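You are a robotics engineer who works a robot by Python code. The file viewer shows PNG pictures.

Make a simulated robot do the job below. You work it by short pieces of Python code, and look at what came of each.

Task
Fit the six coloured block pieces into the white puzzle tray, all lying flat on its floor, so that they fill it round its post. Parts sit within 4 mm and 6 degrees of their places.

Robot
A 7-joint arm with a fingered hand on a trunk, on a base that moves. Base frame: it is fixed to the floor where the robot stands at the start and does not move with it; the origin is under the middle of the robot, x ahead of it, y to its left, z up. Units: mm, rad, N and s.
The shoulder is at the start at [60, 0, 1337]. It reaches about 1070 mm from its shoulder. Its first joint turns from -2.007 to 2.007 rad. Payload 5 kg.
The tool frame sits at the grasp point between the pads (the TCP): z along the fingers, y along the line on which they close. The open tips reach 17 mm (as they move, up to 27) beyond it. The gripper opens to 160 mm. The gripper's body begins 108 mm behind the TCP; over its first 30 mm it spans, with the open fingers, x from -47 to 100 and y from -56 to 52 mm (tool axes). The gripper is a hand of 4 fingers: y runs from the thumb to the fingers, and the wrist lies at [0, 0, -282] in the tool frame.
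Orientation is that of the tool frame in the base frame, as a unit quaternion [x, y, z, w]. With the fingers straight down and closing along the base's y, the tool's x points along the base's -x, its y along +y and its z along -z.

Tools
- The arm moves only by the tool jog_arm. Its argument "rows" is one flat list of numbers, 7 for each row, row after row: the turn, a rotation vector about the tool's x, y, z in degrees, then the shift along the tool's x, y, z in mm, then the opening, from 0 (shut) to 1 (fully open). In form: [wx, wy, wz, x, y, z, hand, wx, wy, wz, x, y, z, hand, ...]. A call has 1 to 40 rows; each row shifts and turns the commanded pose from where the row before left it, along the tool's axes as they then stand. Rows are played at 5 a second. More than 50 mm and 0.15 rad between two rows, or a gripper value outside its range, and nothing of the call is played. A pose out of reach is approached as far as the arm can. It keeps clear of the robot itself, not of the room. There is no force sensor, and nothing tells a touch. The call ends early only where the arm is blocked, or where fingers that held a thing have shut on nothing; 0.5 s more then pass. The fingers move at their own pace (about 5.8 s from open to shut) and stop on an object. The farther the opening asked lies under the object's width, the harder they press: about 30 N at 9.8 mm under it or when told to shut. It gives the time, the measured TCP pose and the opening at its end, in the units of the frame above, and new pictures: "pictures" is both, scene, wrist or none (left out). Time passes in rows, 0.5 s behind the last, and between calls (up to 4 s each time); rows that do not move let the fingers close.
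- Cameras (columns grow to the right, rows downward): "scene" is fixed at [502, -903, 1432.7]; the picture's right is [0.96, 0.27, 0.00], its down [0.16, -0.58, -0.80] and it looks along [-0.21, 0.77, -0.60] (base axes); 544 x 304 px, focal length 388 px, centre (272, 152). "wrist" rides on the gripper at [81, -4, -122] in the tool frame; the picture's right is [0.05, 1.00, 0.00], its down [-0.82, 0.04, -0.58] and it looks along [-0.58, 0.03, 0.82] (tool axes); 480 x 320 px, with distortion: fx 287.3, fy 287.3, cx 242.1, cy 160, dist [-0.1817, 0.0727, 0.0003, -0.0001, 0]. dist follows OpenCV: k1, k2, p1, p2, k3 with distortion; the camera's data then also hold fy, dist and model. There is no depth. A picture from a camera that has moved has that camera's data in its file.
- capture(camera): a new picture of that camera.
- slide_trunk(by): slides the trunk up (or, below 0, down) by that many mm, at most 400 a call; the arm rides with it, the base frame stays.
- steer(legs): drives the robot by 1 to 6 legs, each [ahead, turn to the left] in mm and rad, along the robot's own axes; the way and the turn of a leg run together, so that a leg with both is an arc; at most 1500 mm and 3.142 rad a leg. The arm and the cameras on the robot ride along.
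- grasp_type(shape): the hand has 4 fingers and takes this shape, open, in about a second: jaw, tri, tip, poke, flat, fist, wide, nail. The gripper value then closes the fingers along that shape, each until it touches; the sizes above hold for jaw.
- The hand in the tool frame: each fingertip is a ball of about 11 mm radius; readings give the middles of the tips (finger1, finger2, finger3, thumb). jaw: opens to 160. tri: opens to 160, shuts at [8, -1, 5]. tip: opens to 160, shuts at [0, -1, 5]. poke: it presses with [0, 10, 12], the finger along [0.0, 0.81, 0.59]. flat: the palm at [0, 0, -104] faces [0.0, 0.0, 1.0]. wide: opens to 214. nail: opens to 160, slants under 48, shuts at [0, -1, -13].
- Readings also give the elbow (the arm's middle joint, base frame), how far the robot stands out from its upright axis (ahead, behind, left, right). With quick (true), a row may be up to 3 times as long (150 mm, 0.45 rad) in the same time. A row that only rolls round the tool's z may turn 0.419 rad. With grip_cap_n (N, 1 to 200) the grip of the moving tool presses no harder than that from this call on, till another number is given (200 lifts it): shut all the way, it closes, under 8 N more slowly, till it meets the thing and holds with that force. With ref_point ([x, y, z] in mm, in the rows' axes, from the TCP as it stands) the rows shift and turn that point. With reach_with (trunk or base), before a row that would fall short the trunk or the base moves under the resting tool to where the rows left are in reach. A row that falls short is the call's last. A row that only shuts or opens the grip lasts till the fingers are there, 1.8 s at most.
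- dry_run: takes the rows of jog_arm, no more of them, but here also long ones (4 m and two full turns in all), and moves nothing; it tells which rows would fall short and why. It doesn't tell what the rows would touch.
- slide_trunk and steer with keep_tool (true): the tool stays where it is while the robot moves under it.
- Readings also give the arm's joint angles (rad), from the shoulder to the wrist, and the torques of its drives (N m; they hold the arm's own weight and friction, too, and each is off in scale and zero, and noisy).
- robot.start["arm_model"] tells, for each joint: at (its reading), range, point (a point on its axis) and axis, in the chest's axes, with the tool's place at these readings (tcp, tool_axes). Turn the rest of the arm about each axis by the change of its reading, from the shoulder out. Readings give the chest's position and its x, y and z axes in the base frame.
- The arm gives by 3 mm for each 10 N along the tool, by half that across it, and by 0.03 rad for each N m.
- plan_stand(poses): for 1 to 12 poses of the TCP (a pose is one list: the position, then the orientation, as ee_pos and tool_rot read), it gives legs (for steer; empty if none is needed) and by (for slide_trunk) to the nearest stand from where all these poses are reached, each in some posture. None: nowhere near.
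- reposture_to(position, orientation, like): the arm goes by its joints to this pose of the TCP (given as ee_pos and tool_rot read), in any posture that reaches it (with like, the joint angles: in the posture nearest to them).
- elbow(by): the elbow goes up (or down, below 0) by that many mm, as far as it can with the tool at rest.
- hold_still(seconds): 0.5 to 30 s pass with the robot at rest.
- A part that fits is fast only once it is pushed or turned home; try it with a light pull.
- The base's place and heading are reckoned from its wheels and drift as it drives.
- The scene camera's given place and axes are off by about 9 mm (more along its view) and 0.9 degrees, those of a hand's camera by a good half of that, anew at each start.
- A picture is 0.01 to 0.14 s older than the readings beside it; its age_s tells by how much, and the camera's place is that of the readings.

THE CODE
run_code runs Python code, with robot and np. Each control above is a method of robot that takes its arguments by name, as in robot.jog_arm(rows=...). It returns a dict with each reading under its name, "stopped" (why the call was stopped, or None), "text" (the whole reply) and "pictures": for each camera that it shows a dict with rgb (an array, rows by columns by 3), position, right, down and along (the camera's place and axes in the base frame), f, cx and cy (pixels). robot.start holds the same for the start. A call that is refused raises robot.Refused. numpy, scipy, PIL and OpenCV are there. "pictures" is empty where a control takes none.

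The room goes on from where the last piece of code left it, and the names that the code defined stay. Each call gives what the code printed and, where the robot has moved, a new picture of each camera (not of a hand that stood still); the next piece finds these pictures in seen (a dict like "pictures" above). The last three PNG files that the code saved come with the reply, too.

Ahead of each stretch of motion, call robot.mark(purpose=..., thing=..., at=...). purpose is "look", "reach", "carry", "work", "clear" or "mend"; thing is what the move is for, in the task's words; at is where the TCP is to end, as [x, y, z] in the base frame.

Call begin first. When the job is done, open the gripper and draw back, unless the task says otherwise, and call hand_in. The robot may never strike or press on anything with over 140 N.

Request:
begin()

```text
The code runs in /workdir/runs/start0.
time_s: 0.0
ee_pos: [80.1, -470.2, 1096.1]
tool_rot: [0.0, 1.0, 0.0, -0.001]
opening: 160.2
shape: jaw
fingertips: [[29.9, 90.2, 7.0], [0.0, 90.1, 6.6], [-29.6, 89.5, 6.9], [0.0, -91.3, 4.9]]
joint angles: [0.553, 0.969, -1.281, 2.047, 0.75, 1.276, 1.965]
joint torques: [0.8, -27.17, -7.93, -3.66, -0.19, 0.02, 0.01]
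elbow: [317.0, -203.2, 1544.5]
trunk travel left (down, up): [-946.0, 44.0]
robot x, y, heading: [2.8, 0.3, 0.0]
stands out: [405.0, 302.0, 345.0, 579.0]
chest position: [-0.3, -0.1, 1337.7]
chest axes: [[1.0, 0.0, 0.0], [0.0, 1.0, 0.0001], [0.0, -0.0001, 1.0]]
at 0 s; pictures: scene, wrist
```

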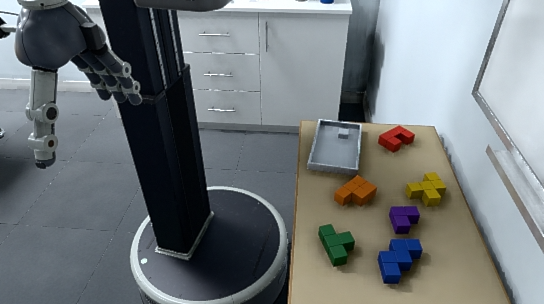

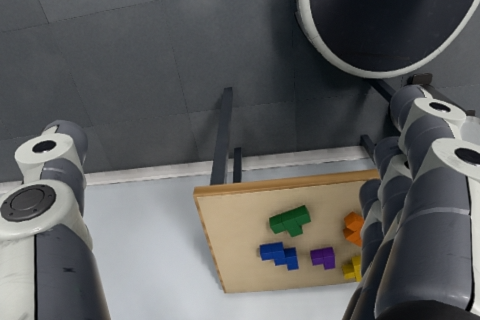

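```python
import pprint, cv2
from PIL import Image
for k,v in robot.start.items():
    if k!='pictures': print(k, v)
for c,p in robot.start['pictures'].items():
    print(c,{k:(v if k!='rgb' else v.shape) for k,v in p.items()})
s=robot.start['pictures']['scene']
Image.fromarray(s['rgb'][100:304,280:500]).resize((1320,1224),Image.BICUBIC).save('s.png')
print([m for m in dir(robot) if not m.startswith('_')])
```

```text
stopped None
text time_s: 0.0
ee_pos: [80.1, -470.2, 1096.1]
tool_rot: [0.0, 1.0, 0.0, -0.001]
opening: 160.2
shape: jaw
fingertips: [[29.9, 90.2, 7.0], [0.0, 90.1, 6.6], [-29.6, 89.5, 6.9], [0.0, -91.3, 4.9]]
joint angles: [0.553, 0.969, -1.281, 2.047, 0.75, 1.276, 1.965]
joint torques: [0.8, -27.17, -7.93, -3.66, -0.19, 0.02, 0.01]
elbow: [317.0, -203.2, 1544.5]
trunk travel left (down, up): [-946.0, 44.0]
robot x, y, heading: [2.8, 0.3, 0.0]
stands out: [405.0, 302.0, 345.0, 579.0]
chest position: [-0.3, -0.1, 1337.7]
chest axes: [[1.0, 0.0, 0.0], [0.0, 1.0, 0.0001], [0.0, -0.0001, 1.0]]
time_s 0.0
ee_pos [80.1, -470.2, 1096.1]
tool_rot [0.0, 1.0, 0.0, -0.001]
opening 160.2
shape jaw
fingertips [[29.9, 90.2, 7.0], [0.0, 90.1, 6.6], [-29.6, 89.5, 6.9], [0.0, -91.3, 4.9]]
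joint angles [0.553, 0.969, -1.281, 2.047, 0.75, 1.276, 1.965]
joint torques [0.8, -27.17, -7.93, -3.66, -0.19, 0.02, 0.01]
elbow [317.0, -203.2, 1544.5]
trunk travel left (down, up) [-946.0, 44.0]
robot x, y, heading [2.8, 0.3, 0.0]
stands out [405.0, 302.0, 345.0, 579.0]
chest position [-0.3, -0.1, 1337.7]
chest axes [[1.0, 0.0, 0.0], [0.0, 1.0, 0.0001], [0.0, -0.0001, 1.0]]
arm_model {'at': [0.55292, 0.96813, -1.28177, 2.04745, 0.75119, 1.27496, 1.96559], 'range': [[-1.95477, 1.95477], [-0.31416, 2.70526], [-2.56563, 2.56563], [0.03491, 2.56563], [-2.86234, 2.86234], [-2.86234, 2.86234], [-3.00197, 3.00197]], 'point': [[60.0, 0.1, -99.9], [60.0, 0.1, 0.1], [141.3, -50.1, 65.9], [316.7, -202.8, 210.1], [253.4, -310.1, 166.8], [80.5, -470.9, 41.5], [80.5, -470.9, -28.5]], 'axis': [[0.0, -0.0001, -1.0], [0.5251, 0.851, -0.0001], [0.7011, -0.4326, 0.5669], [0.6121, -0.0428, -0.7896], [-0.6467, -0.6017, -0.4687], [0.3329, -0.7994, -0.5002], [-0.0001, 0.0, -1.0]], 'slides': [False, False, False, False, False, False, False], 'tcp': [80.5, -470.9, -240.2], 'tool_axes': [[-1.0, 0.0002, 0.0001], [0.0002, 1.0, 0.0], [-0.0001, 0.0, -1.0]]}
scene {'position': array([ 502. , -903. , 1432.7]), 'right': array([0.964 , 0.2661, 0.    ]), 'down': array([ 0.1594, -0.5774, -0.8007]), 'along': array([-0.213 ,  0.7719, -0.599 ]), 'f': 388.3, 'cx': 272.0, 'cy': 152.0, 'age_s': 0.107, 'rgb': (304, 544, 3)}
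wrist {'position': array([-2.0000e-01, -4.7540e+02,  1.2197e+03]), 'right': array([-5.170e-02,  9.987e-01,  8.000e-04]), 'down': array([0.8164, 0.0417, 0.5761]), 'along': array([ 0.5753,  0.0304, -0.8174]), 'f': 287.3, 'cx': 242.1, 'cy': 160.0, 'fy': 287.3, 'dist': array([-1.817e-01,  7.270e-02,  3.000e-04, -1.000e-04,  0.000e+00]), 'model': 'radial', 'age_s': 0.098, 'rgb': (320, 480, 3)}
['Refused', 'start']
at 0 s; pictures: s.png
```

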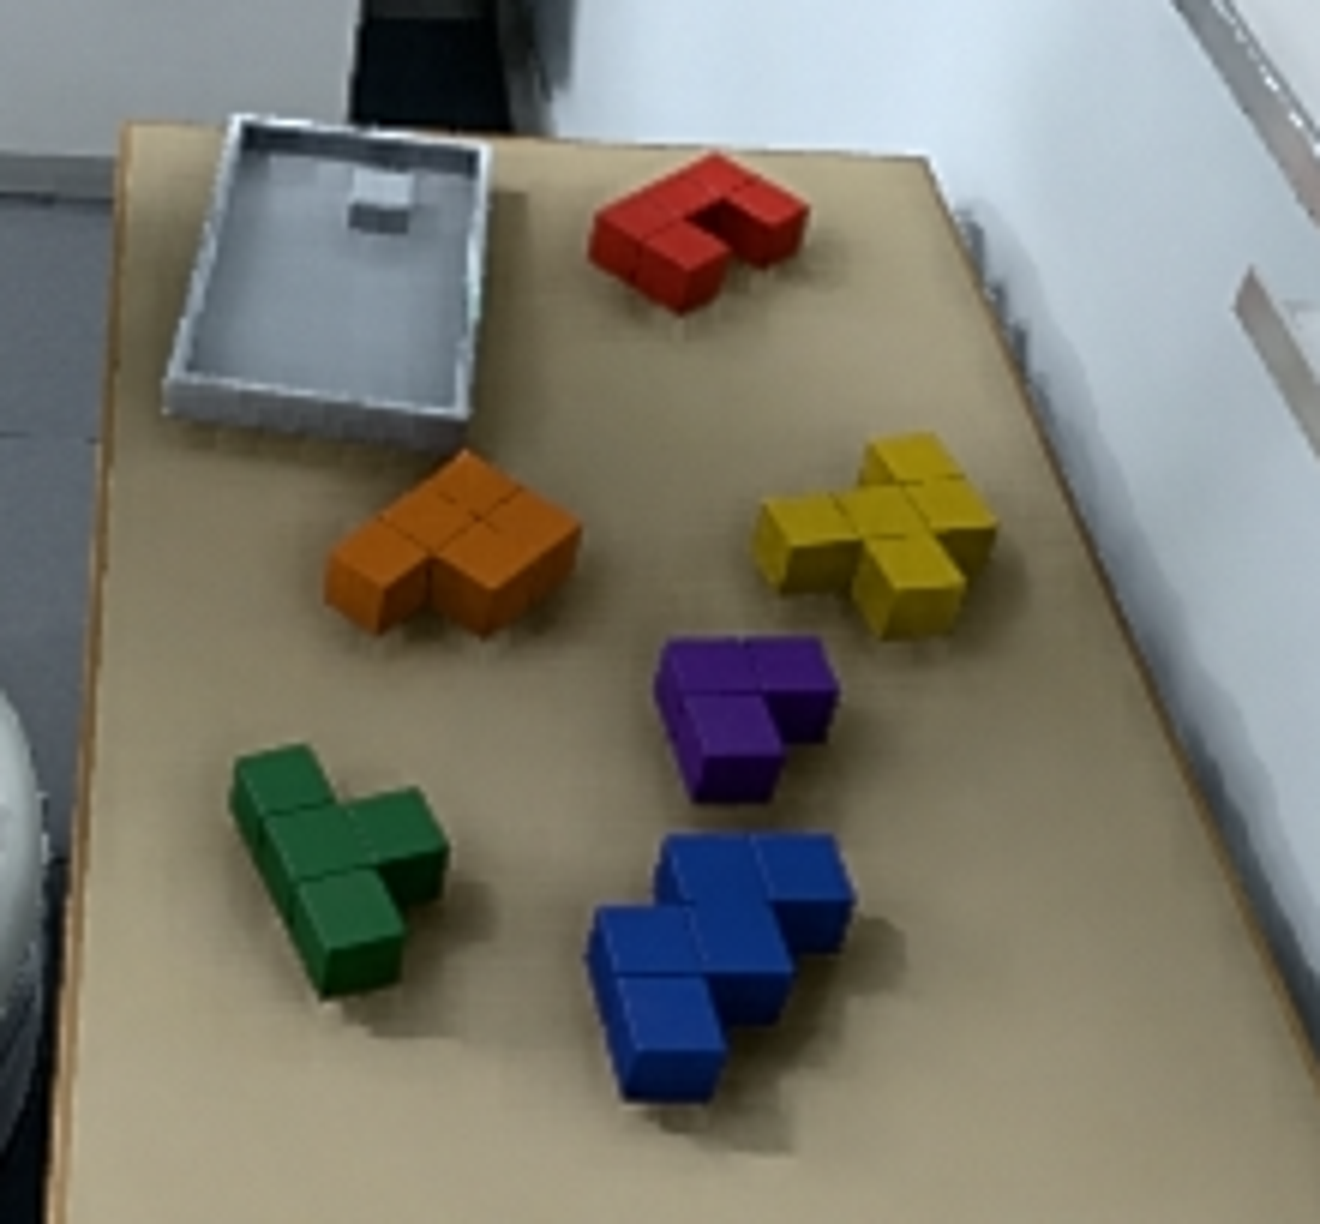

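```python
def cap(cam,n=6):
    ims=[]
    for i in range(n):
        r=robot.capture(camera=cam); p=r['pictures'][cam]; ims.append(p['rgb'].astype(float))
    p=dict(p); p['rgb']=np.mean(ims,0); p['sd']=np.std(ims,0).mean()
    return p,r
S0,r=cap('scene',4); W0,r=cap('wrist',4)
print(S0['sd'],W0['sd']); print(r['text']); print(r.keys())
def zoom(p,box,k,name,pts=None):
    x0,y0,x1,y1=box
    im=np.clip(p['rgb'],0,255).astype(np.uint8)[y0:y1,x0:x1]
    im=cv2.resize(im,None,fx=k,fy=k,interpolation=cv2.INTER_CUBIC)
    Image.fromarray(im).save(name)
zoom(W0,(180,160,400,310),6,'w.png')
```

```text
0.6187708653939279 5.834699209232527
taken
dict_keys(['stopped', 'text', 'taken', 'pictures'])
at 0 s; pictures: w.png
```

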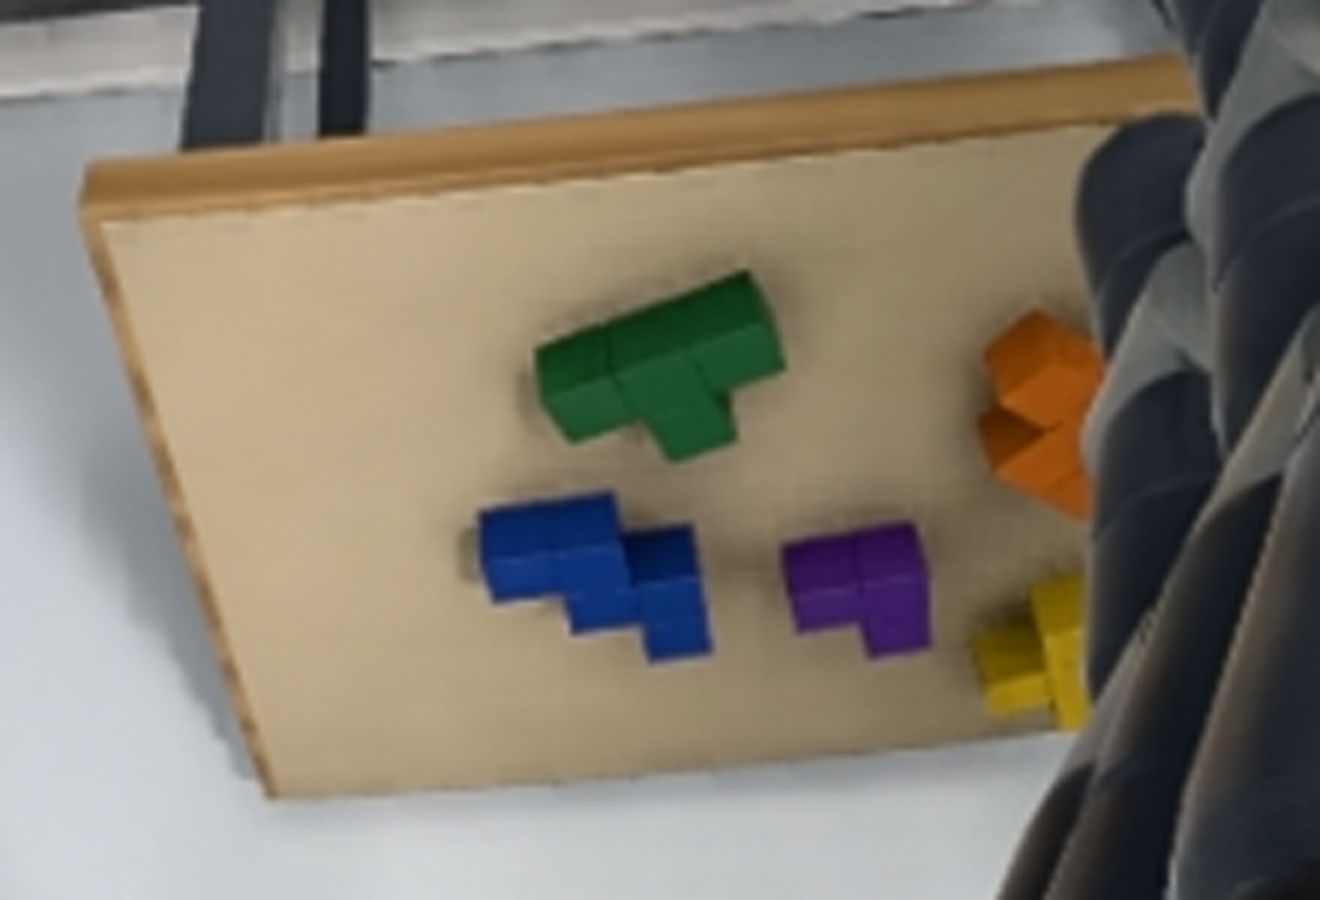

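```python
from scipy.spatial.transform import Rotation as Rot
from scipy.optimize import least_squares
np.set_printoptions(precision=2,suppress=True,linewidth=150)
def camR(p):
    R=np.array([p['right'],p['down'],p['along']]).T
    u,_,vt=np.linalg.svd(R); return u@vt
def K(p): return np.array([[p['f'],0,p['cx']],[0,p.get('fy',p['f']),p['cy']],[0,0,1.]])
def ray(p,uv):
    uv=np.array(uv,float).reshape(-1,1,2)
    n=cv2.undistortPointsIter(uv,K(p),np.array(p.get('dist',np.zeros(5)),float),None,None,(3,50,1e-9)).reshape(-1,2)
    d=np.c_[n,np.ones(len(n))]@camR(p).T
    return d/np.linalg.norm(d,axis=1)[:,None]
def onz(p,uv,z):
    d=ray(p,uv); o=np.array(p['position']); return o+d*((z-o[2])/d[:,2])[:,None]
def proj(p,X):
    X=np.array(X,float).reshape(-1,3); c=(X-p['position'])@camR(p)
    x=c[:,0]/c[:,2]; y=c[:,1]/c[:,2]
    k1,k2,p1,p2,k3=p.get('dist',np.zeros(5)); r2=x*x+y*y; g=1+k1*r2+k2*r2*r2+k3*r2**3
    xd=x*g+2*p1*x*y+p2*(r2+2*x*x); yd=y*g+p1*(r2+2*y*y)+2*p2*x*y
    return np.c_[p['f']*xd+p['cx'],p.get('fy',p['f'])*yd+p['cy']]
def tri(obs):
    A=np.zeros((3,3));b=np.zeros(3)
    for p,uv in obs:
        d=ray(p,uv)[0];M=np.eye(3)-np.outer(d,d);A+=M;b+=M@p['position']
    X=np.linalg.solve(A,b); return X,[proj(p,X)[0]-uv for p,uv in obs]
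sz=lambda x,y:np.array([280+(x+.5)/6-.5,100+(y+.5)/6-.5])
wz=lambda x,y:np.array([180+(x+.5)/6-.5,160+(y+.5)/6-.5])
prs=[((333,950),(541,392)),((403,932),(573,444)),((448,845),(673,463)),((417,787),(738,439)),((305,743),(786,370)),
((723,1048),(495,604)),((793,972),(571,634)),((853,900),(649,663)),((833,832),(713,654)),((783,754),(798,633)),((838,689),(868,659)),((822,637),(932,647))]
for a,b in prs:
    print(*tri([(S0,sz(*a)),(W0,wz(*b))]))
```

```text
[ 489.86 -383.51  779.99] [array([-1.27,  1.97]), array([1.49, 1.49])]
[ 512.81 -370.22  783.75] [array([-0.68,  1.13]), array([0.83, 0.83])]
[ 523.56 -328.78  783.95] [array([-0.79,  1.4 ]), array([1.04, 1.05])]
[ 509.73 -304.88  783.56] [array([-0.89,  1.6 ]), array([1.23, 1.24])]
[ 467.44 -295.3   785.49] [array([-0.74,  1.31]), array([1.08, 1.06])]
[ 618.85 -389.84  783.65] [array([-0.79,  1.41]), array([0.86, 0.91])]
[ 640.8  -353.87  783.93] [array([-0.94,  1.78]), array([1.08, 1.16])]
[ 661.42 -316.58  784.26] [array([-0.76,  1.54]), array([0.93, 1.01])]
[ 655.08 -288.13  784.42] [array([-0.91,  1.89]), array([1.17, 1.27])]
[ 638.57 -253.28  784.1 ] [array([-0.75,  1.61]), array([1.04, 1.12])]
[ 658.41 -216.06  785.37] [array([-0.86,  1.94]), array([1.26, 1.36])]
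[ 653.64 -186.38  782.84] [array([-0.88,  2.03]), array([1.36, 1.46])]
at 0 s; pictures: none, as the robot has not moved
```

```python
tops={
'green':[(236,758),(305,743),(335,802),(417,787),(448,845),(372,865),(403,932),(333,950)],
'blue':[(665,835),(833,832),(853,900),(770,903),(793,972),(705,975),(723,1048),(635,1050),(597,907),(683,905)],
'purple':[(668,638),(822,637),(838,689),(765,692),(783,754),(703,756)],
'yellow':[(765,499),(838,492),(870,487),(868,436),(933,431),(997,523),(925,535),(965,585),(890,595),(858,540),(787,545)],
'orange':[(466,450),(583,523),(487,594),(432,554),(380,592),(327,553)],
'red':[(716,151),(810,203),(772,229),(727,200),(688,222),(728,246),(688,275),(594,217)]}
for k,v in tops.items():
    P=onz(S0,[sz(*a) for a in v],784)[:,:2]
    d=np.roll(P,-1,0)-P
    print(k);print(np.c_[P,np.linalg.norm(d,axis=1),np.degrees(np.arctan2(d[:,1],d[:,0]))])
for z in (775,784):
  for v in ([(232,115),(493,144),(469,415),(165,378)],[(355,170),(414,175),(410,205),(349,201)]):
    P=onz(S0,[sz(*a) for a in v],z)[:,:2];d=np.roll(P,-1,0)-P
    print(np.c_[P,np.linalg.norm(d,axis=1),np.degrees(np.arctan2(d[:,1],d[:,0]))])
# height of the blocks
for t,b in [((333,950),(325,998)),((403,932),(398,981)),((723,1048),(711,1103)),((635,1050),(624,1101)),((783,754),(770,803)),((487,594),(484,637))]:
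    X=onz(S0,sz(*t),784)[0]
    f=least_squares(lambda h:proj(S0,X-[0,0,h[0]])[0]-sz(*b),[25]);print(f.x,f.fun)
zoom(S0,(295,110,375,185),16,'s.png')
```

```text
green
[[ 444.83 -303.79   27.49   31.15]
 [ 468.36 -289.56   29.66  -60.05]
 [ 483.17 -315.27   31.74   28.46]
 [ 511.08 -300.14   27.97  -60.64]
 [ 524.79 -324.52   29.79 -146.9 ]
 [ 499.84 -340.78   29.88  -62.1 ]
 [ 513.82 -367.19   26.13 -147.75]
 [ 491.72 -381.13   90.45  121.23]]
blue
[[ 599.19 -299.23   60.57   16.74]
 [ 657.19 -281.78   30.54  -78.77]
 [ 663.14 -311.74   29.27 -162.02]
 [ 635.3  -320.77   29.07  -75.33]
 [ 642.66 -348.89   30.04 -162.23]
 [ 614.05 -358.06   28.95  -77.68]
 [ 620.23 -386.35   28.98 -163.05]
 [ 592.51 -394.8    58.24  105.  ]
 [ 577.44 -338.54   30.06   17.08]
 [ 606.17 -329.71   31.27  102.9 ]]
purple
[[ 597.28 -196.75   60.55   15.95]
 [ 655.49 -180.11   28.12  -79.13]
 [ 660.8  -207.72   28.41 -161.39]
 [ 633.87 -216.79   31.65  -78.4 ]
 [ 640.23 -247.8    29.97 -162.68]
 [ 611.62 -256.72   61.66  103.45]]
yellow
[[ 634.14 -101.23   32.35   23.35]
 [ 663.84  -88.41   14.86   27.89]
 [ 676.97  -81.46   35.04   89.32]
 [ 677.39  -46.42   29.59   22.03]
 [ 704.81  -35.33   60.12  -68.39]
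 [ 726.95  -91.22   33.19 -151.71]
 [ 697.73 -106.94   30.44  -62.91]
 [ 711.59 -134.05   32.56 -154.33]
 [ 682.24 -148.15   32.66  110.18]
 [ 670.98 -117.49   30.24 -158.81]
 [ 642.78 -128.42   28.53  107.62]]
orange
[[ 509.91 -102.43   61.88  -33.91]
 [ 561.27 -136.95   63.77 -122.88]
 [ 526.65 -190.5    29.72  143.12]
 [ 502.88 -172.67   33.19 -122.2 ]
 [ 485.19 -200.75   29.37  144.  ]
 [ 461.43 -183.49   94.45   59.11]]
red
[[ 610.58  171.82   58.61  -38.83]
 [ 656.23  135.07   33.93 -122.64]
 [ 637.93  106.5    29.58  136.52]
 [ 616.47  126.85   31.01 -126.08]
 [ 598.21  101.79   24.91  -39.84]
 [ 617.34   85.84   34.92 -121.23]
 [ 599.24   55.98   59.45  140.3 ]
 [ 553.5    93.95   96.55   53.76]]
[[ 363.3   154.67  136.64    3.37]
 [ 499.7   162.69  229.43  -87.68]
 [ 508.97  -66.55  136.15 -175.82]
 [ 373.19  -76.49  231.36   92.45]]
[[ 433.5   118.77   29.95    6.48]
 [ 463.26  122.15   28.1   -87.6 ]
 [ 464.44   94.07   30.4  -171.35]
 [ 434.38   89.5    29.28   91.72]]
[[ 365.2   140.19  134.77    3.37]
 [ 499.73  148.11  226.29  -87.68]
 [ 508.88  -78.    134.29 -175.82]
 [ 374.95  -87.8   228.2    92.45]]
[[ 434.44  104.79   29.54    6.48]
 [ 463.79  108.12   27.72  -87.6 ]
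 [ 464.95   80.43   29.99 -171.35]
 [ 435.31   75.92   28.88   91.72]]
[26.22] [0.11 0.02]
[26.35] [-0.61 -0.11]
[29.15] [-0.87 -0.28]
[27.32] [-0.55 -0.16]
[26.6] [-0.33 -0.1 ]
[23.47] [-0.82 -0.15]
at 0 s; pictures: s.png
```

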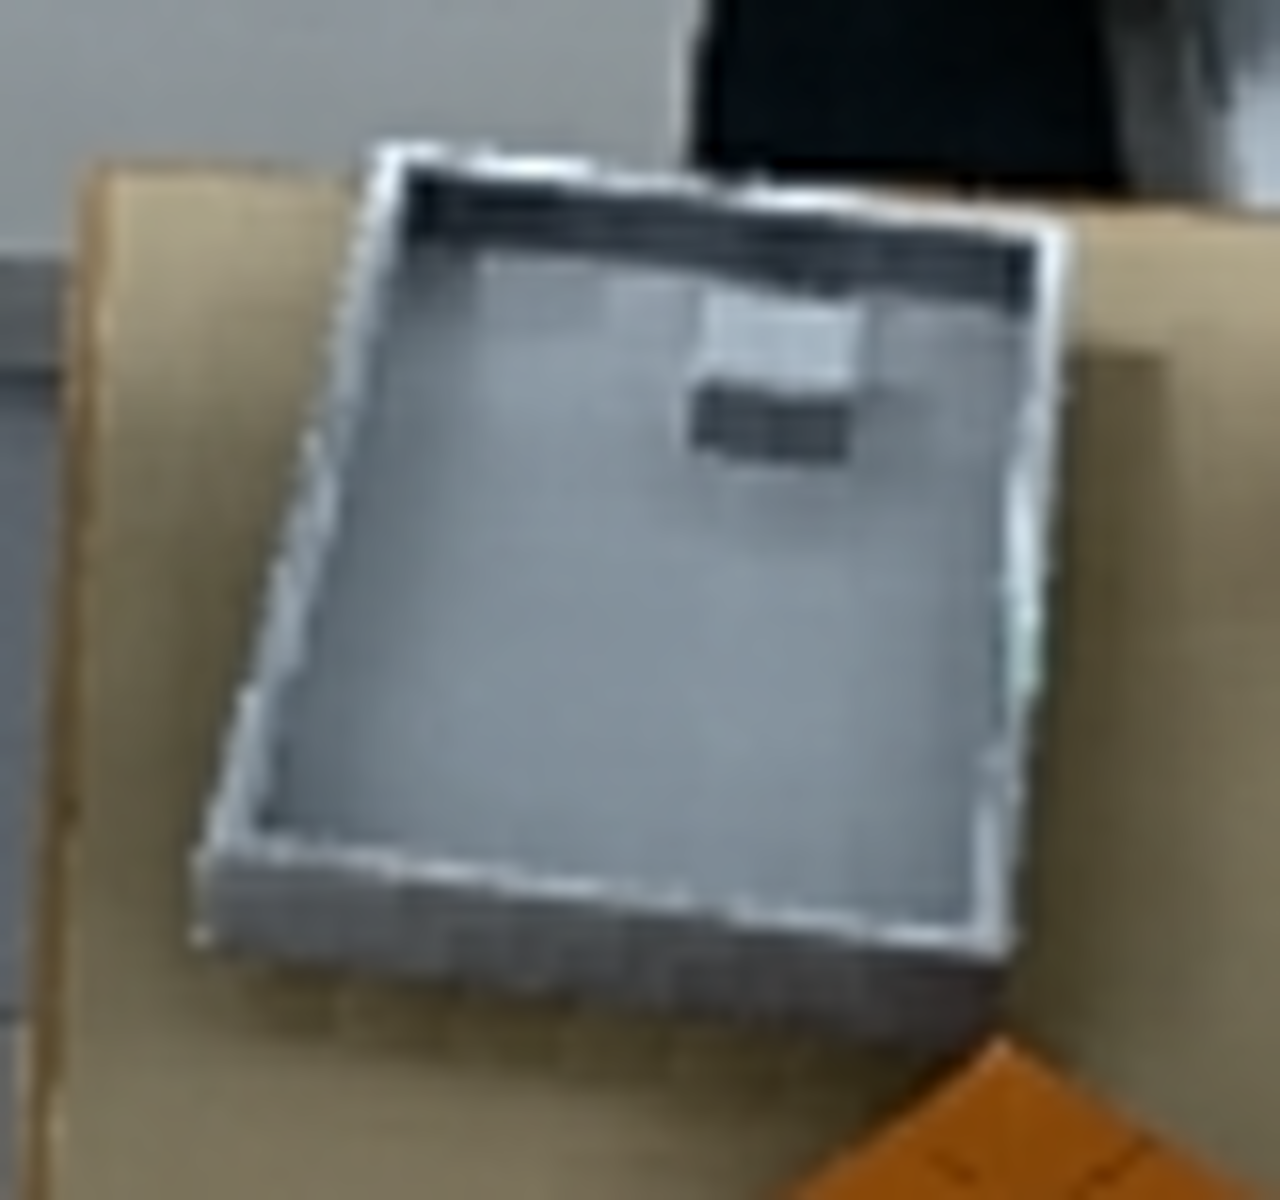

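```python
cells={'green':[(0,0),(0,1),(0,2),(1,1)],'blue':[(0,0),(0,1),(1,1),(1,2),(2,2)],'purple':[(0,0),(0,1),(1,1)],
'yellow':[(0,1),(1,1),(2,1),(2,2),(1,0)],'orange':[(0,0),(0,1),(0,2),(1,1),(1,2)],'red':[(0,0),(0,1),(0,2),(1,0),(1,2)]}
def rotc(c,k):
    for _ in range(k): c=[(-y,x) for x,y in c]
    return c
def solve(post,flip=False):
    pl={}
    for n,c in cells.items():
        L=[];seen_=set()
        for f in ([0,1] if flip else [0]):
          for k in range(4):
            q=rotc([(-x,y) for x,y in c] if f else c,k)
            for dx in range(-4,9):
                for dy in range(-4,12):
                    s=frozenset((x+dx,y+dy) for x,y in q)
                    if all(0<=x<4 and 0<=y<7 for x,y in s) and post not in s and s not in seen_:
                        seen_.add(s);L.append((s,f,k,dx,dy))
        pl[n]=L
    out=[]
    def rec(free,left,cur):
        if not left: out.append(dict(cur));return
        t=min(free,key=lambda a:(a[1],a[0]))
        for n in left:
            for e in pl[n]:
                if t in e[0] and e[0]<=free: rec(free-e[0],left-{n},cur+[(n,e)])
    rec(frozenset((x,y) for x in range(4) for y in range(7))-{post},set(cells),[])
    return out
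sols=solve((2,5))
for s in sols:
    print({n:e[1:] for n,e in s.items()})
    for y in range(6,-1,-1): print(' '.join(next((n[0].upper() for n,e in s.items() if (x,y) in e[0]),'#') for x in range(4)))
print(len(solve((2,5),True)))
```

```text
{'purple': (0, 1, 1, 0), 'blue': (0, 1, 3, 0), 'green': (0, 2, 3, 3), 'yellow': (0, 2, 2, 4), 'orange': (0, 0, 0, 4), 'red': (0, 2, 3, 6)}
O O R R
O O # R
O Y R R
Y Y Y G
Y B G G
P B B G
P P B B
1
at 0 s; pictures: none, as the robot has not moved
```

```python
print('table corners',onz(S0,[sz(123,123),sz(928,158),sz(1319,1085),sz(52,1220)],756))
print('wall foot (wrist)',onz(W0,[(100,176),(150,169),(280,153),(330,148)],0))
AM=robot.start['arm_model']
def fk(q,chest=np.array([0,0,1337.7])):
    T=np.eye(4);el=None
    for i in range(7):
        a=np.array(AM['axis'][i]);a/=np.linalg.norm(a);pt=np.array(AM['point'][i])
        if i==3: el=T[:3,:3]@pt+T[:3,3]+chest
        R=Rot.from_rotvec(a*(q[i]-AM['at'][i])).as_matrix();M=np.eye(4);M[:3,:3]=R;M[:3,3]=pt-R@pt;T=T@M
    return T[:3,:3]@AM['tcp']+T[:3,3]+chest,T[:3,:3]@np.array(AM['tool_axes']).T,el
R0=np.diag([-1.,1,-1])
def Rz(d): return Rot.from_euler('z',d,degrees=True).as_matrix()
def Rpsi(d): return Rz(d)@R0
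def psi_of(R): return np.degrees(np.arctan2(-R[0,1],R[1,1]))
print(fk([0,1,0,1.5,0,np.pi-2.5,0]))
def rows_between(p0,Ra,p1,Rb,g,n):
    rows=[];dv=Rot.from_matrix(Ra.T@Rb).as_rotvec()/n;R=Ra
    for i in range(n):
        rows+=list(np.degrees(dv))+list(R.T@(np.array(p1)-p0)/n)+[g];R=R@Rot.from_rotvec(dv).as_matrix()
    return [float(x) for x in rows]
p0=np.array(robot.start['ee_pos'])
for ps in (-75,15,105):
    rows=rows_between(p0,R0,[628,-203,880],Rpsi(ps),.6,14)+rows_between(np.array([628,-203,880.]),Rpsi(ps),[628,-203,790],Rpsi(ps),.6,2)+rows_between(np.array([628,-203,790.]),Rpsi(ps),[410,-55,850],Rpsi(ps+78),.6,10)
    print(ps,robot.dry_run(rows=rows)['text'])
zoom(S0,(0,0,544,304),3,'s.png')
```

```text
table corners [[ 303.48  161.29  756.  ]
 [ 724.23  241.16  756.  ]
 [ 818.68 -325.84  756.  ]
 [ 419.67 -487.71  756.  ]]
wall foot (wrist) [[ 1009.78 -1227.56     0.  ]
 [  943.12  -924.75     0.  ]
 [  804.46  -238.35     0.  ]
 [  759.85    16.72     0.  ]]
(array([700.25,  24.35, 942.94]), array([[ 0.29,  0.95,  0.09],
       [ 0.95, -0.3 ,  0.09],
       [ 0.11,  0.06, -0.99]]), array([ 406.79,    0.13, 1513.58]))
-75 would fall short: row 9, 10, 11, 12, 13, 14, 15, 16 (row 9: the arm would meet the robot's body; short by 38.0 mm and 0.07 rad; another posture of the arm reaches the last pose; with reach_with the robot looks for a place from which the rows are in reach)
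fingertips at the last pose, as now bent (base frame): [[376.0, 33.0, 844.0], [406.0, 34.0, 844.0], [436.0, 36.0, 844.0], [415.0, -148.0, 847.0]]
15 every row is in reach
fingertips at the last pose, as now bent (base frame): [[322.0, -90.0, 844.0], [321.0, -61.0, 844.0], [319.0, -31.0, 844.0], [502.0, -51.0, 847.0]]
105 every row is in reach
fingertips at the last pose, as now bent (base frame): [[445.0, -144.0, 844.0], [415.0, -146.0, 844.0], [385.0, -147.0, 844.0], [406.0, 36.0, 847.0]]
at 0 s; pictures: scene, wrist, s.png
```

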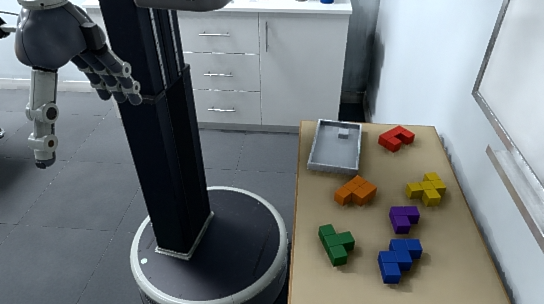

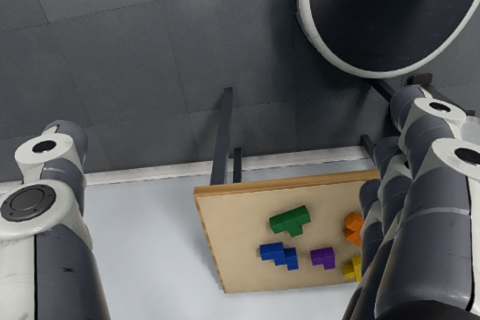

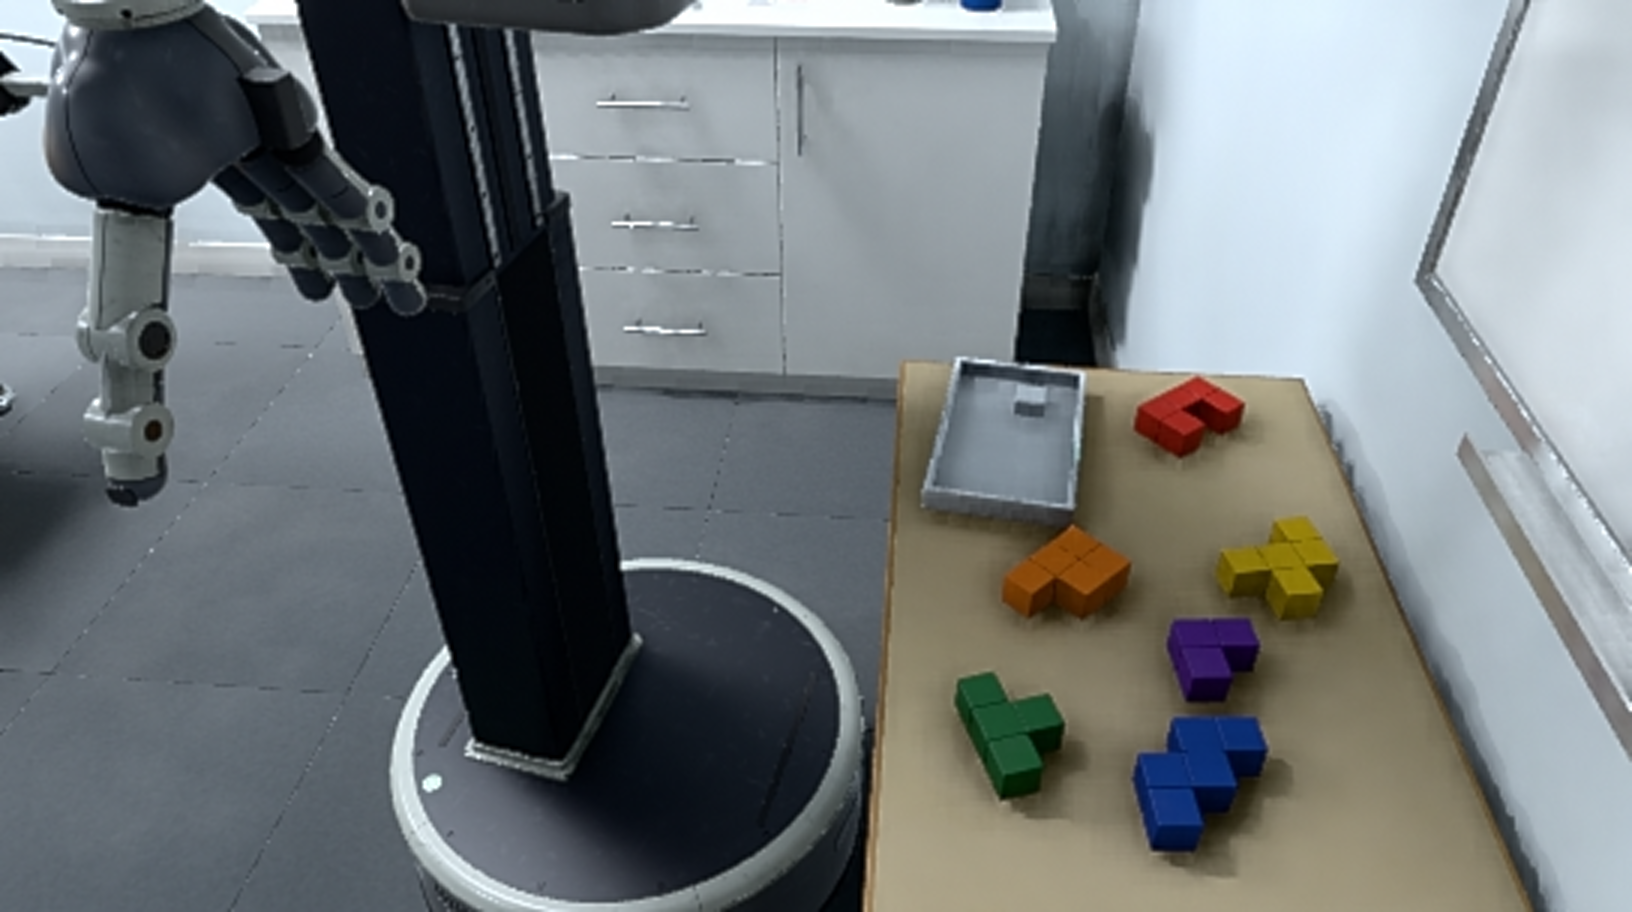

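```python
nw=np.array([np.cos(np.radians(10)),np.sin(np.radians(10)),0])
print('table far edge',np.array([[724.2,241.2,0],[818.7,-325.8,0]])@nw,'skirting',np.array([[804.46,-238.35,0],[759.85,16.72,0],[943,-925,0]])@nw)
def onplane(p,uv,n,d):
    r=ray(p,uv);o=np.array(p['position']);return o+r*((d-o@n)/(r@n))[:,None]
for d in (765,780):
    print(d,onplane(S0,np.array([(1420,283),(1540,458),(1527,452),(1630,590)])/3,nw,d))
for d in (690,700,710,720):
    print(d,onplane(S0,np.array([(1466,435),(1458,457),(1630,715),(1630,755)])/3,nw,d))
for k,v in tops.items():
    P=onz(S0,[sz(*a) for a in v],784);print(k,P.mean(0),P.mean(0)@nw)
zoom(S0,(440,80,544,270),7,'s.png')
```

```text
table far edge [755.08 749.69] skirting [750.85 751.21 768.05]
765 [[ 762.33   82.08  957.69]
 [ 806.09 -166.1   960.16]
 [ 803.3  -150.29  953.35]
 [ 828.78 -294.76  961.12]]
780 [[ 771.46  116.65  941.02]
 [ 816.76 -140.24  943.58]
 [ 813.88 -123.88  936.52]
 [ 840.24 -273.41  944.57]]
690 [[ 739.04 -217.76 1002.33]
 [ 739.24 -218.89  985.82]
 [ 778.38 -440.83  999.73]
 [ 780.57 -453.27  985.78]]
700 [[ 745.77 -198.32  990.12]
 [ 745.97 -199.48  973.14]
 [ 786.22 -427.72  987.44]
 [ 788.47 -440.51  973.1 ]]
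710 [[ 752.49 -178.87  977.91]
 [ 752.7  -180.07  960.46]
 [ 794.06 -414.61  975.16]
 [ 796.38 -427.74  960.42]]
720 [[ 759.22 -159.43  965.7 ]
 [ 759.44 -160.66  947.78]
 [ 801.9  -401.49  962.87]
 [ 804.28 -414.98  947.74]]
green [ 492.2 -327.8  784. ] 427.803368859716
blue [ 620.79 -336.99  784.  ] 552.839396886831
purple [ 633.22 -217.65  784.  ] 585.800613751324
yellow [680.86 -98.1  784.  ] 653.4777564488118
orange [ 507.89 -164.47  784.  ] 471.61119083633946
red [611.19 109.73 784.  ] 620.9548362153913
at 0 s; pictures: s.png
```

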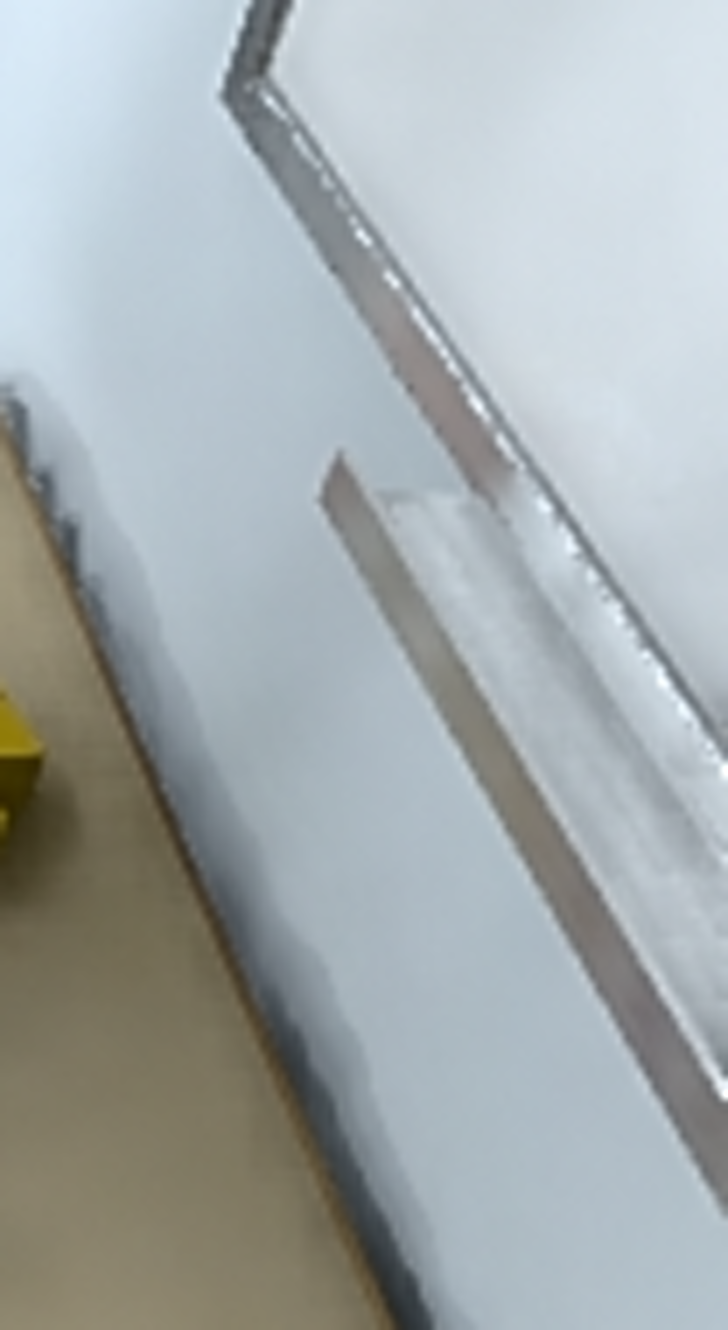

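```python
CMD={'p':np.array([80.2,-470.3,1096.8]),'R':R0.copy(),'g':160.}
LOG=[]
def make_rows(wps,vmax=42.,wmax=7.8,start=None):
    """wps: list of (pos,R,opening mm); a smooth path, corners rounded, eased at both ends"""
    st=start or CMD
    P=[st['p']]+[np.array(w[0],float) for w in wps];Rs=[st['R']]+[w[1] for w in wps];G=[st['g']]+[w[2] for w in wps]
    vs=[(w[3] if len(w)>3 else vmax) for w in wps]
    T=[0]
    for i in range(len(wps)):
        a=np.degrees(Rot.from_matrix(Rs[i].T@Rs[i+1]).magnitude())
        T.append(T[-1]+max(np.linalg.norm(P[i+1]-P[i])/vs[i],a/wmax,1e-3))
    n=int(np.ceil(T[-1]-1e-6));ts=np.linspace(0,T[-1],n+1)
    def at(t):
        i=min(np.searchsorted(T,t,side='right')-1,len(wps)-1);u=(t-T[i])/(T[i+1]-T[i])
        return P[i]+(P[i+1]-P[i])*u,Rs[i]@Rot.from_rotvec(Rot.from_matrix(Rs[i].T@Rs[i+1]).as_rotvec()*u).as_matrix(),G[i]+(G[i+1]-G[i])*u
    S=[at(t) for t in ts]
    if n>=2:
        E=[S[0]]*2+S+[S[-1]]*2;S=[]
        for i in range(1,len(E)-1):
            S.append((np.mean([e[0] for e in E[i-1:i+2]],0),Rot.from_matrix([e[1] for e in E[i-1:i+2]]).mean().as_matrix(),E[i+1][2]))
    rows=[]
    for a,b in zip(S[:-1],S[1:]):
        rows.append(list(np.degrees(Rot.from_matrix(a[1].T@b[1]).as_rotvec()))+list(a[1].T@(b[0]-a[0]))+[min(1,max(0,b[2]/160.))])
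    return np.array(rows),S
def show(r):
    R=Rot.from_quat(r['tool_rot']).as_matrix()
    print('t',r['time_s'],'stopped',r['stopped'],'ee',r['ee_pos'],'psi %.2f'%psi_of(R),'d',np.array(r['ee_pos'])-CMD['p'],'drot',np.degrees(Rot.from_matrix(R@CMD['R'].T).as_rotvec()))
    print(' open',r['opening'],'tips',r['fingertips']);print(' q',r['joint angles'],'elbow',r['elbow'],'chest',r['chest position']);print(' tau',r['joint torques'])
def go(wps,dry=False,cap_n=None,**kw):
    global LAST
    rows,S=make_rows(wps,**kw)
    assert len(rows)<=40,len(rows)
    fl=[float(x) for x in rows.ravel()]
    t=robot.dry_run(rows=fl)['text']
    if dry or not t.startswith('every row'):
        print(len(rows),t)
        if not dry: raise RuntimeError('out of reach')
        return
    ex={} if cap_n is None else {'grip_cap_n':cap_n}
    r=robot.jog_arm(rows=fl,**ex)
    CMD.update(p=S[-1][0],R=S[-1][1],g=S[-1][2]);LAST=r;LOG.append((dict(CMD),r));show(r)
    if r['stopped']: raise RuntimeError(r['text'])
    return r
VIEWS={}
def view(name,n=3):
    p,_=cap('wrist',n);p['r']=LAST;p['cmd']=dict(CMD);VIEWS[name]=p;return p
W0['r']=robot.start;W0['cmd']=dict(CMD);VIEWS['start']=W0
robot.mark(purpose='reach',thing='purple block piece',at=[630,-204,792])
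r=robot.grasp_type(shape='tip');print(r['text'])
go([([300,-440,1040],Rpsi(40),130),([500,-310,960],Rpsi(80),100)])
p=view('a1');zoom(p,(0,0,480,320),3,'w.png')
```

```text
time_s: 0.9
ee_pos: [80.1, -470.3, 1096.1]
tool_rot: [0.0, 1.0, 0.0, -0.001]
opening: 160.2
shape: tip
fingertips: [[29.7, 117.6, -9.3], [0.0, 90.1, 6.6], [-29.7, 117.5, -8.7], [-0.6, -92.9, 3.7]]
joint angles: [0.553, 0.969, -1.281, 2.047, 0.75, 1.276, 1.965]
joint torques: [0.31, -27.71, -8.48, -3.92, -0.16, -0.11, 0.01]
elbow: [317.0, -203.2, 1544.5]
trunk travel left (down, up): [-946.0, 44.0]
robot x, y, heading: [2.8, 0.3, 0.0]
stands out: [405.0, 302.0, 345.0, 580.0]
chest position: [-0.3, -0.2, 1337.7]
chest axes: [[1.0, 0.0, 0.0], [0.0, 1.0, 0.0001], [0.0, -0.0001, 1.0]]
t 4.3 stopped None ee [499.0, -310.3, 961.1] psi 79.86 d [-1.  -0.3  1.1] drot [ 0.24 -0.1  -0.14]
 open 100.1 tips [[30.3, 125.2, -15.1], [0.1, 60.4, 5.4], [-30.5, 125.6, -15.1], [-0.3, -63.2, 4.4]]
 q [-0.028, 1.086, -0.848, 1.798, 0.86, 0.972, 1.653] elbow [413.4, -21.2, 1496.2] chest [-0.4, -0.1, 1337.7]
 tau [-0.36, -36.8, -7.18, -3.55, -0.2, -0.01, 0.04]
at 4 s; pictures: scene, wrist, w.png
```

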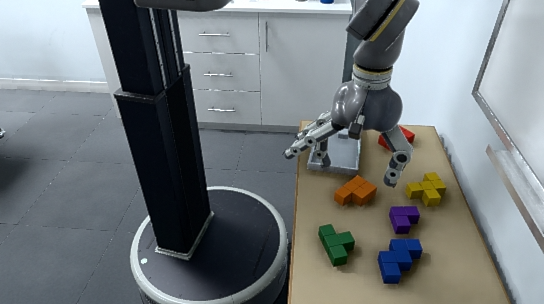

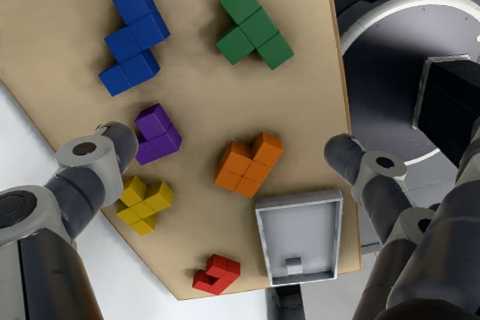

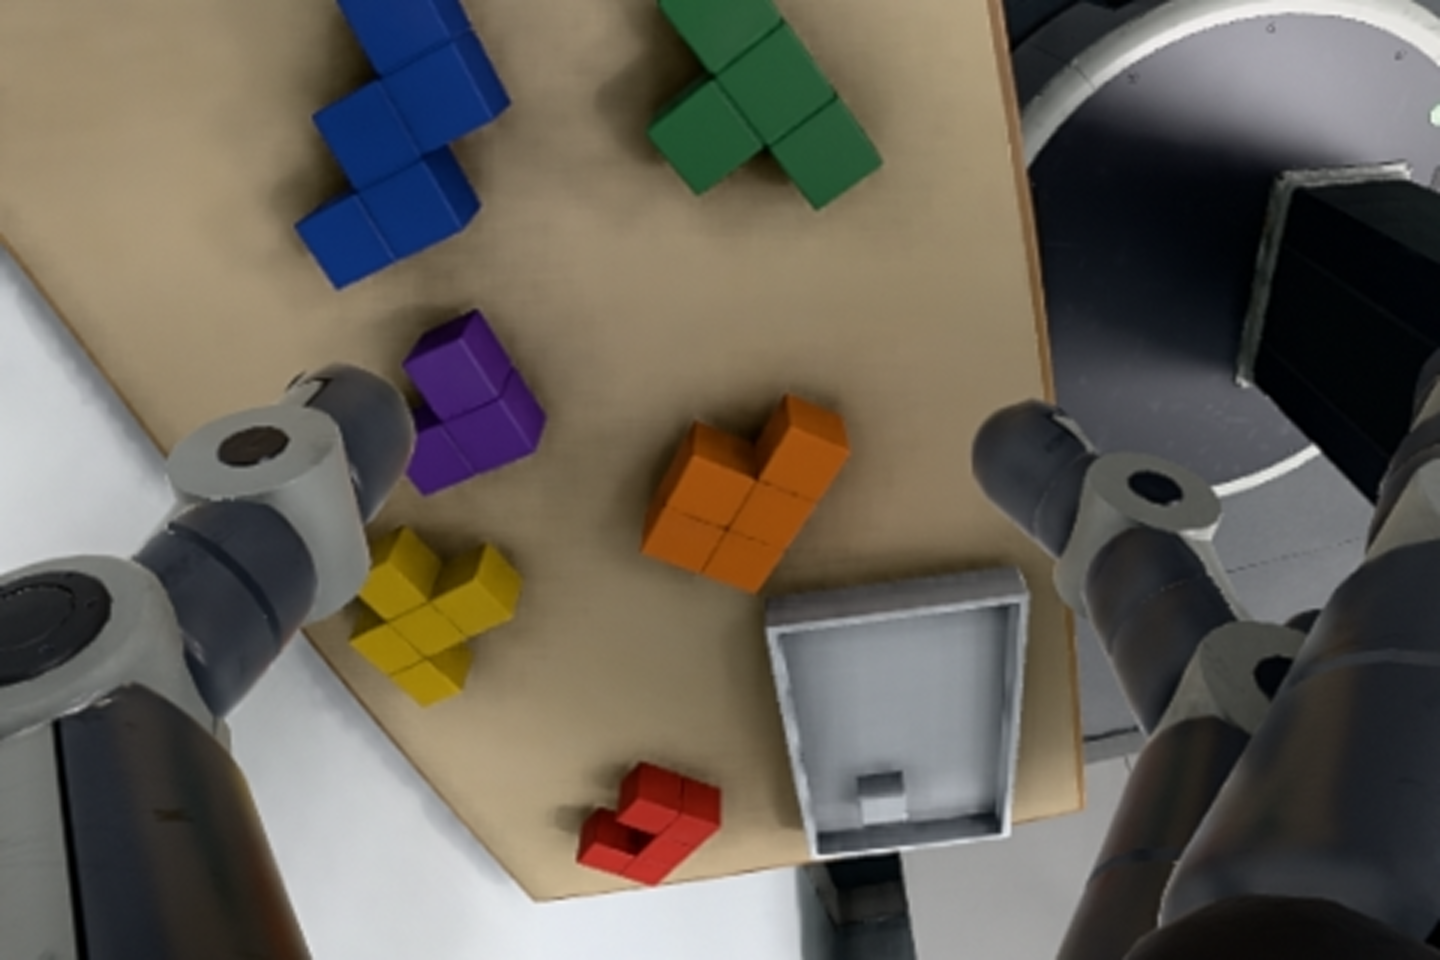

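```python
from scipy.ndimage import map_coordinates, gaussian_filter
def toolpose(r): return np.array(r['ee_pos'],float),Rot.from_quat(r['tool_rot']).as_matrix()
for n,p in VIEWS.items():
    t,R=toolpose(p['r']);print(n,R.T@(p['position']-t),np.degrees(Rot.from_matrix(R.T@camR(p)).as_rotvec()),p['r']['tool_rot'])
p=VIEWS['a1'];w3=lambda x,y:np.array([(x+.5)/3-.5,(y+.5)/3-.5])
prs=[((236,758),(882,163)),((305,743),(818,210)),((417,787),(697,194)),((448,845),(647,133)),((833,832),(338,289)),((853,900),(295,228)),((793,972),(313,117)),((783,754),(404,362)),((822,637),(425,495)),
((466,450),(755,592)),((583,523),(641,549)),((716,151),(655,886)),((810,203),(577,861)),((933,431),(424,707)),((469,415),(766,626)),((165,378),(1028,592)),((232,115),(1009,836)),((493,144),(812,858))]
for a,b in prs: print(*tri([(S0,sz(*a)),(p,w3(*b))]))
zoom(p,(200,110,360,300),7,'w.png')
```

```text
start [  80.55   -5.2  -123.44] [-28.18 -26.7   84.06] [0.0, 1.0, 0.0, -0.001]
a1 [  81.22   -5.4  -121.45] [-28.1  -26.6   83.95] [-0.642, 0.767, 0.001, 0.002]
[ 446.48 -309.74  790.16] [array([0.48, 0.19]), array([1.1 , 0.03])]
[ 469.55 -295.84  790.55] [array([0.38, 0.1 ]), array([ 0.82, -0.05])]
[ 511.   -306.53  790.88] [array([0.01, 0.  ]), array([ 0.02, -0.01])]
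[ 524.69 -328.86  788.89] [array([0.03, 0.  ]), array([ 0.07, -0.02])]
[ 653.59 -288.17  787.82] [array([-1.28,  0.7 ]), array([-2.02,  1.8 ])]
[ 661.5  -314.06  785.1 ] [array([-0.66,  0.35]), array([-1.05,  0.91])]
[ 640.65 -351.12  784.99] [array([-0.91,  0.35]), array([-1.54,  1.07])]
[ 636.95 -254.84  788.51] [array([-1.08,  0.61]), array([-1.68,  1.55])]
[ 651.42 -188.4   787.1 ] [array([-1.45,  1.14]), array([-2.03,  2.52])]
[ 508.73 -155.14  826.45] [array([-0.29,  0.04]), array([-0.53,  0.22])]
[ 557.09 -163.5   804.55] [array([-1.03,  0.44]), array([-1.66,  1.28])]
[616.03 204.38 758.4 ] [array([0.34, 1.67]), array([0.94, 2.3 ])]
[657.78 135.85 776.22] [array([-0.04,  2.09]), array([0.52, 3.08])]
[701.45 -46.54 786.25] [array([-0.9 ,  1.78]), array([-0.86,  3.05])]
[ 506.68 -142.96  834.42] [array([-0.72,  0.09]), array([-1.33,  0.54])]
[ 379.32 -100.26  789.97] [array([0.82, 1.32]), array([2.24, 1.91])]
[358.18 180.43 753.68] [array([-0.64,  1.3 ]), array([-0.36,  2.21])]
[501.33 433.68 606.27] [array([0.52, 0.4 ]), array([0.75, 0.36])]
at 4 s; pictures: w.png
```

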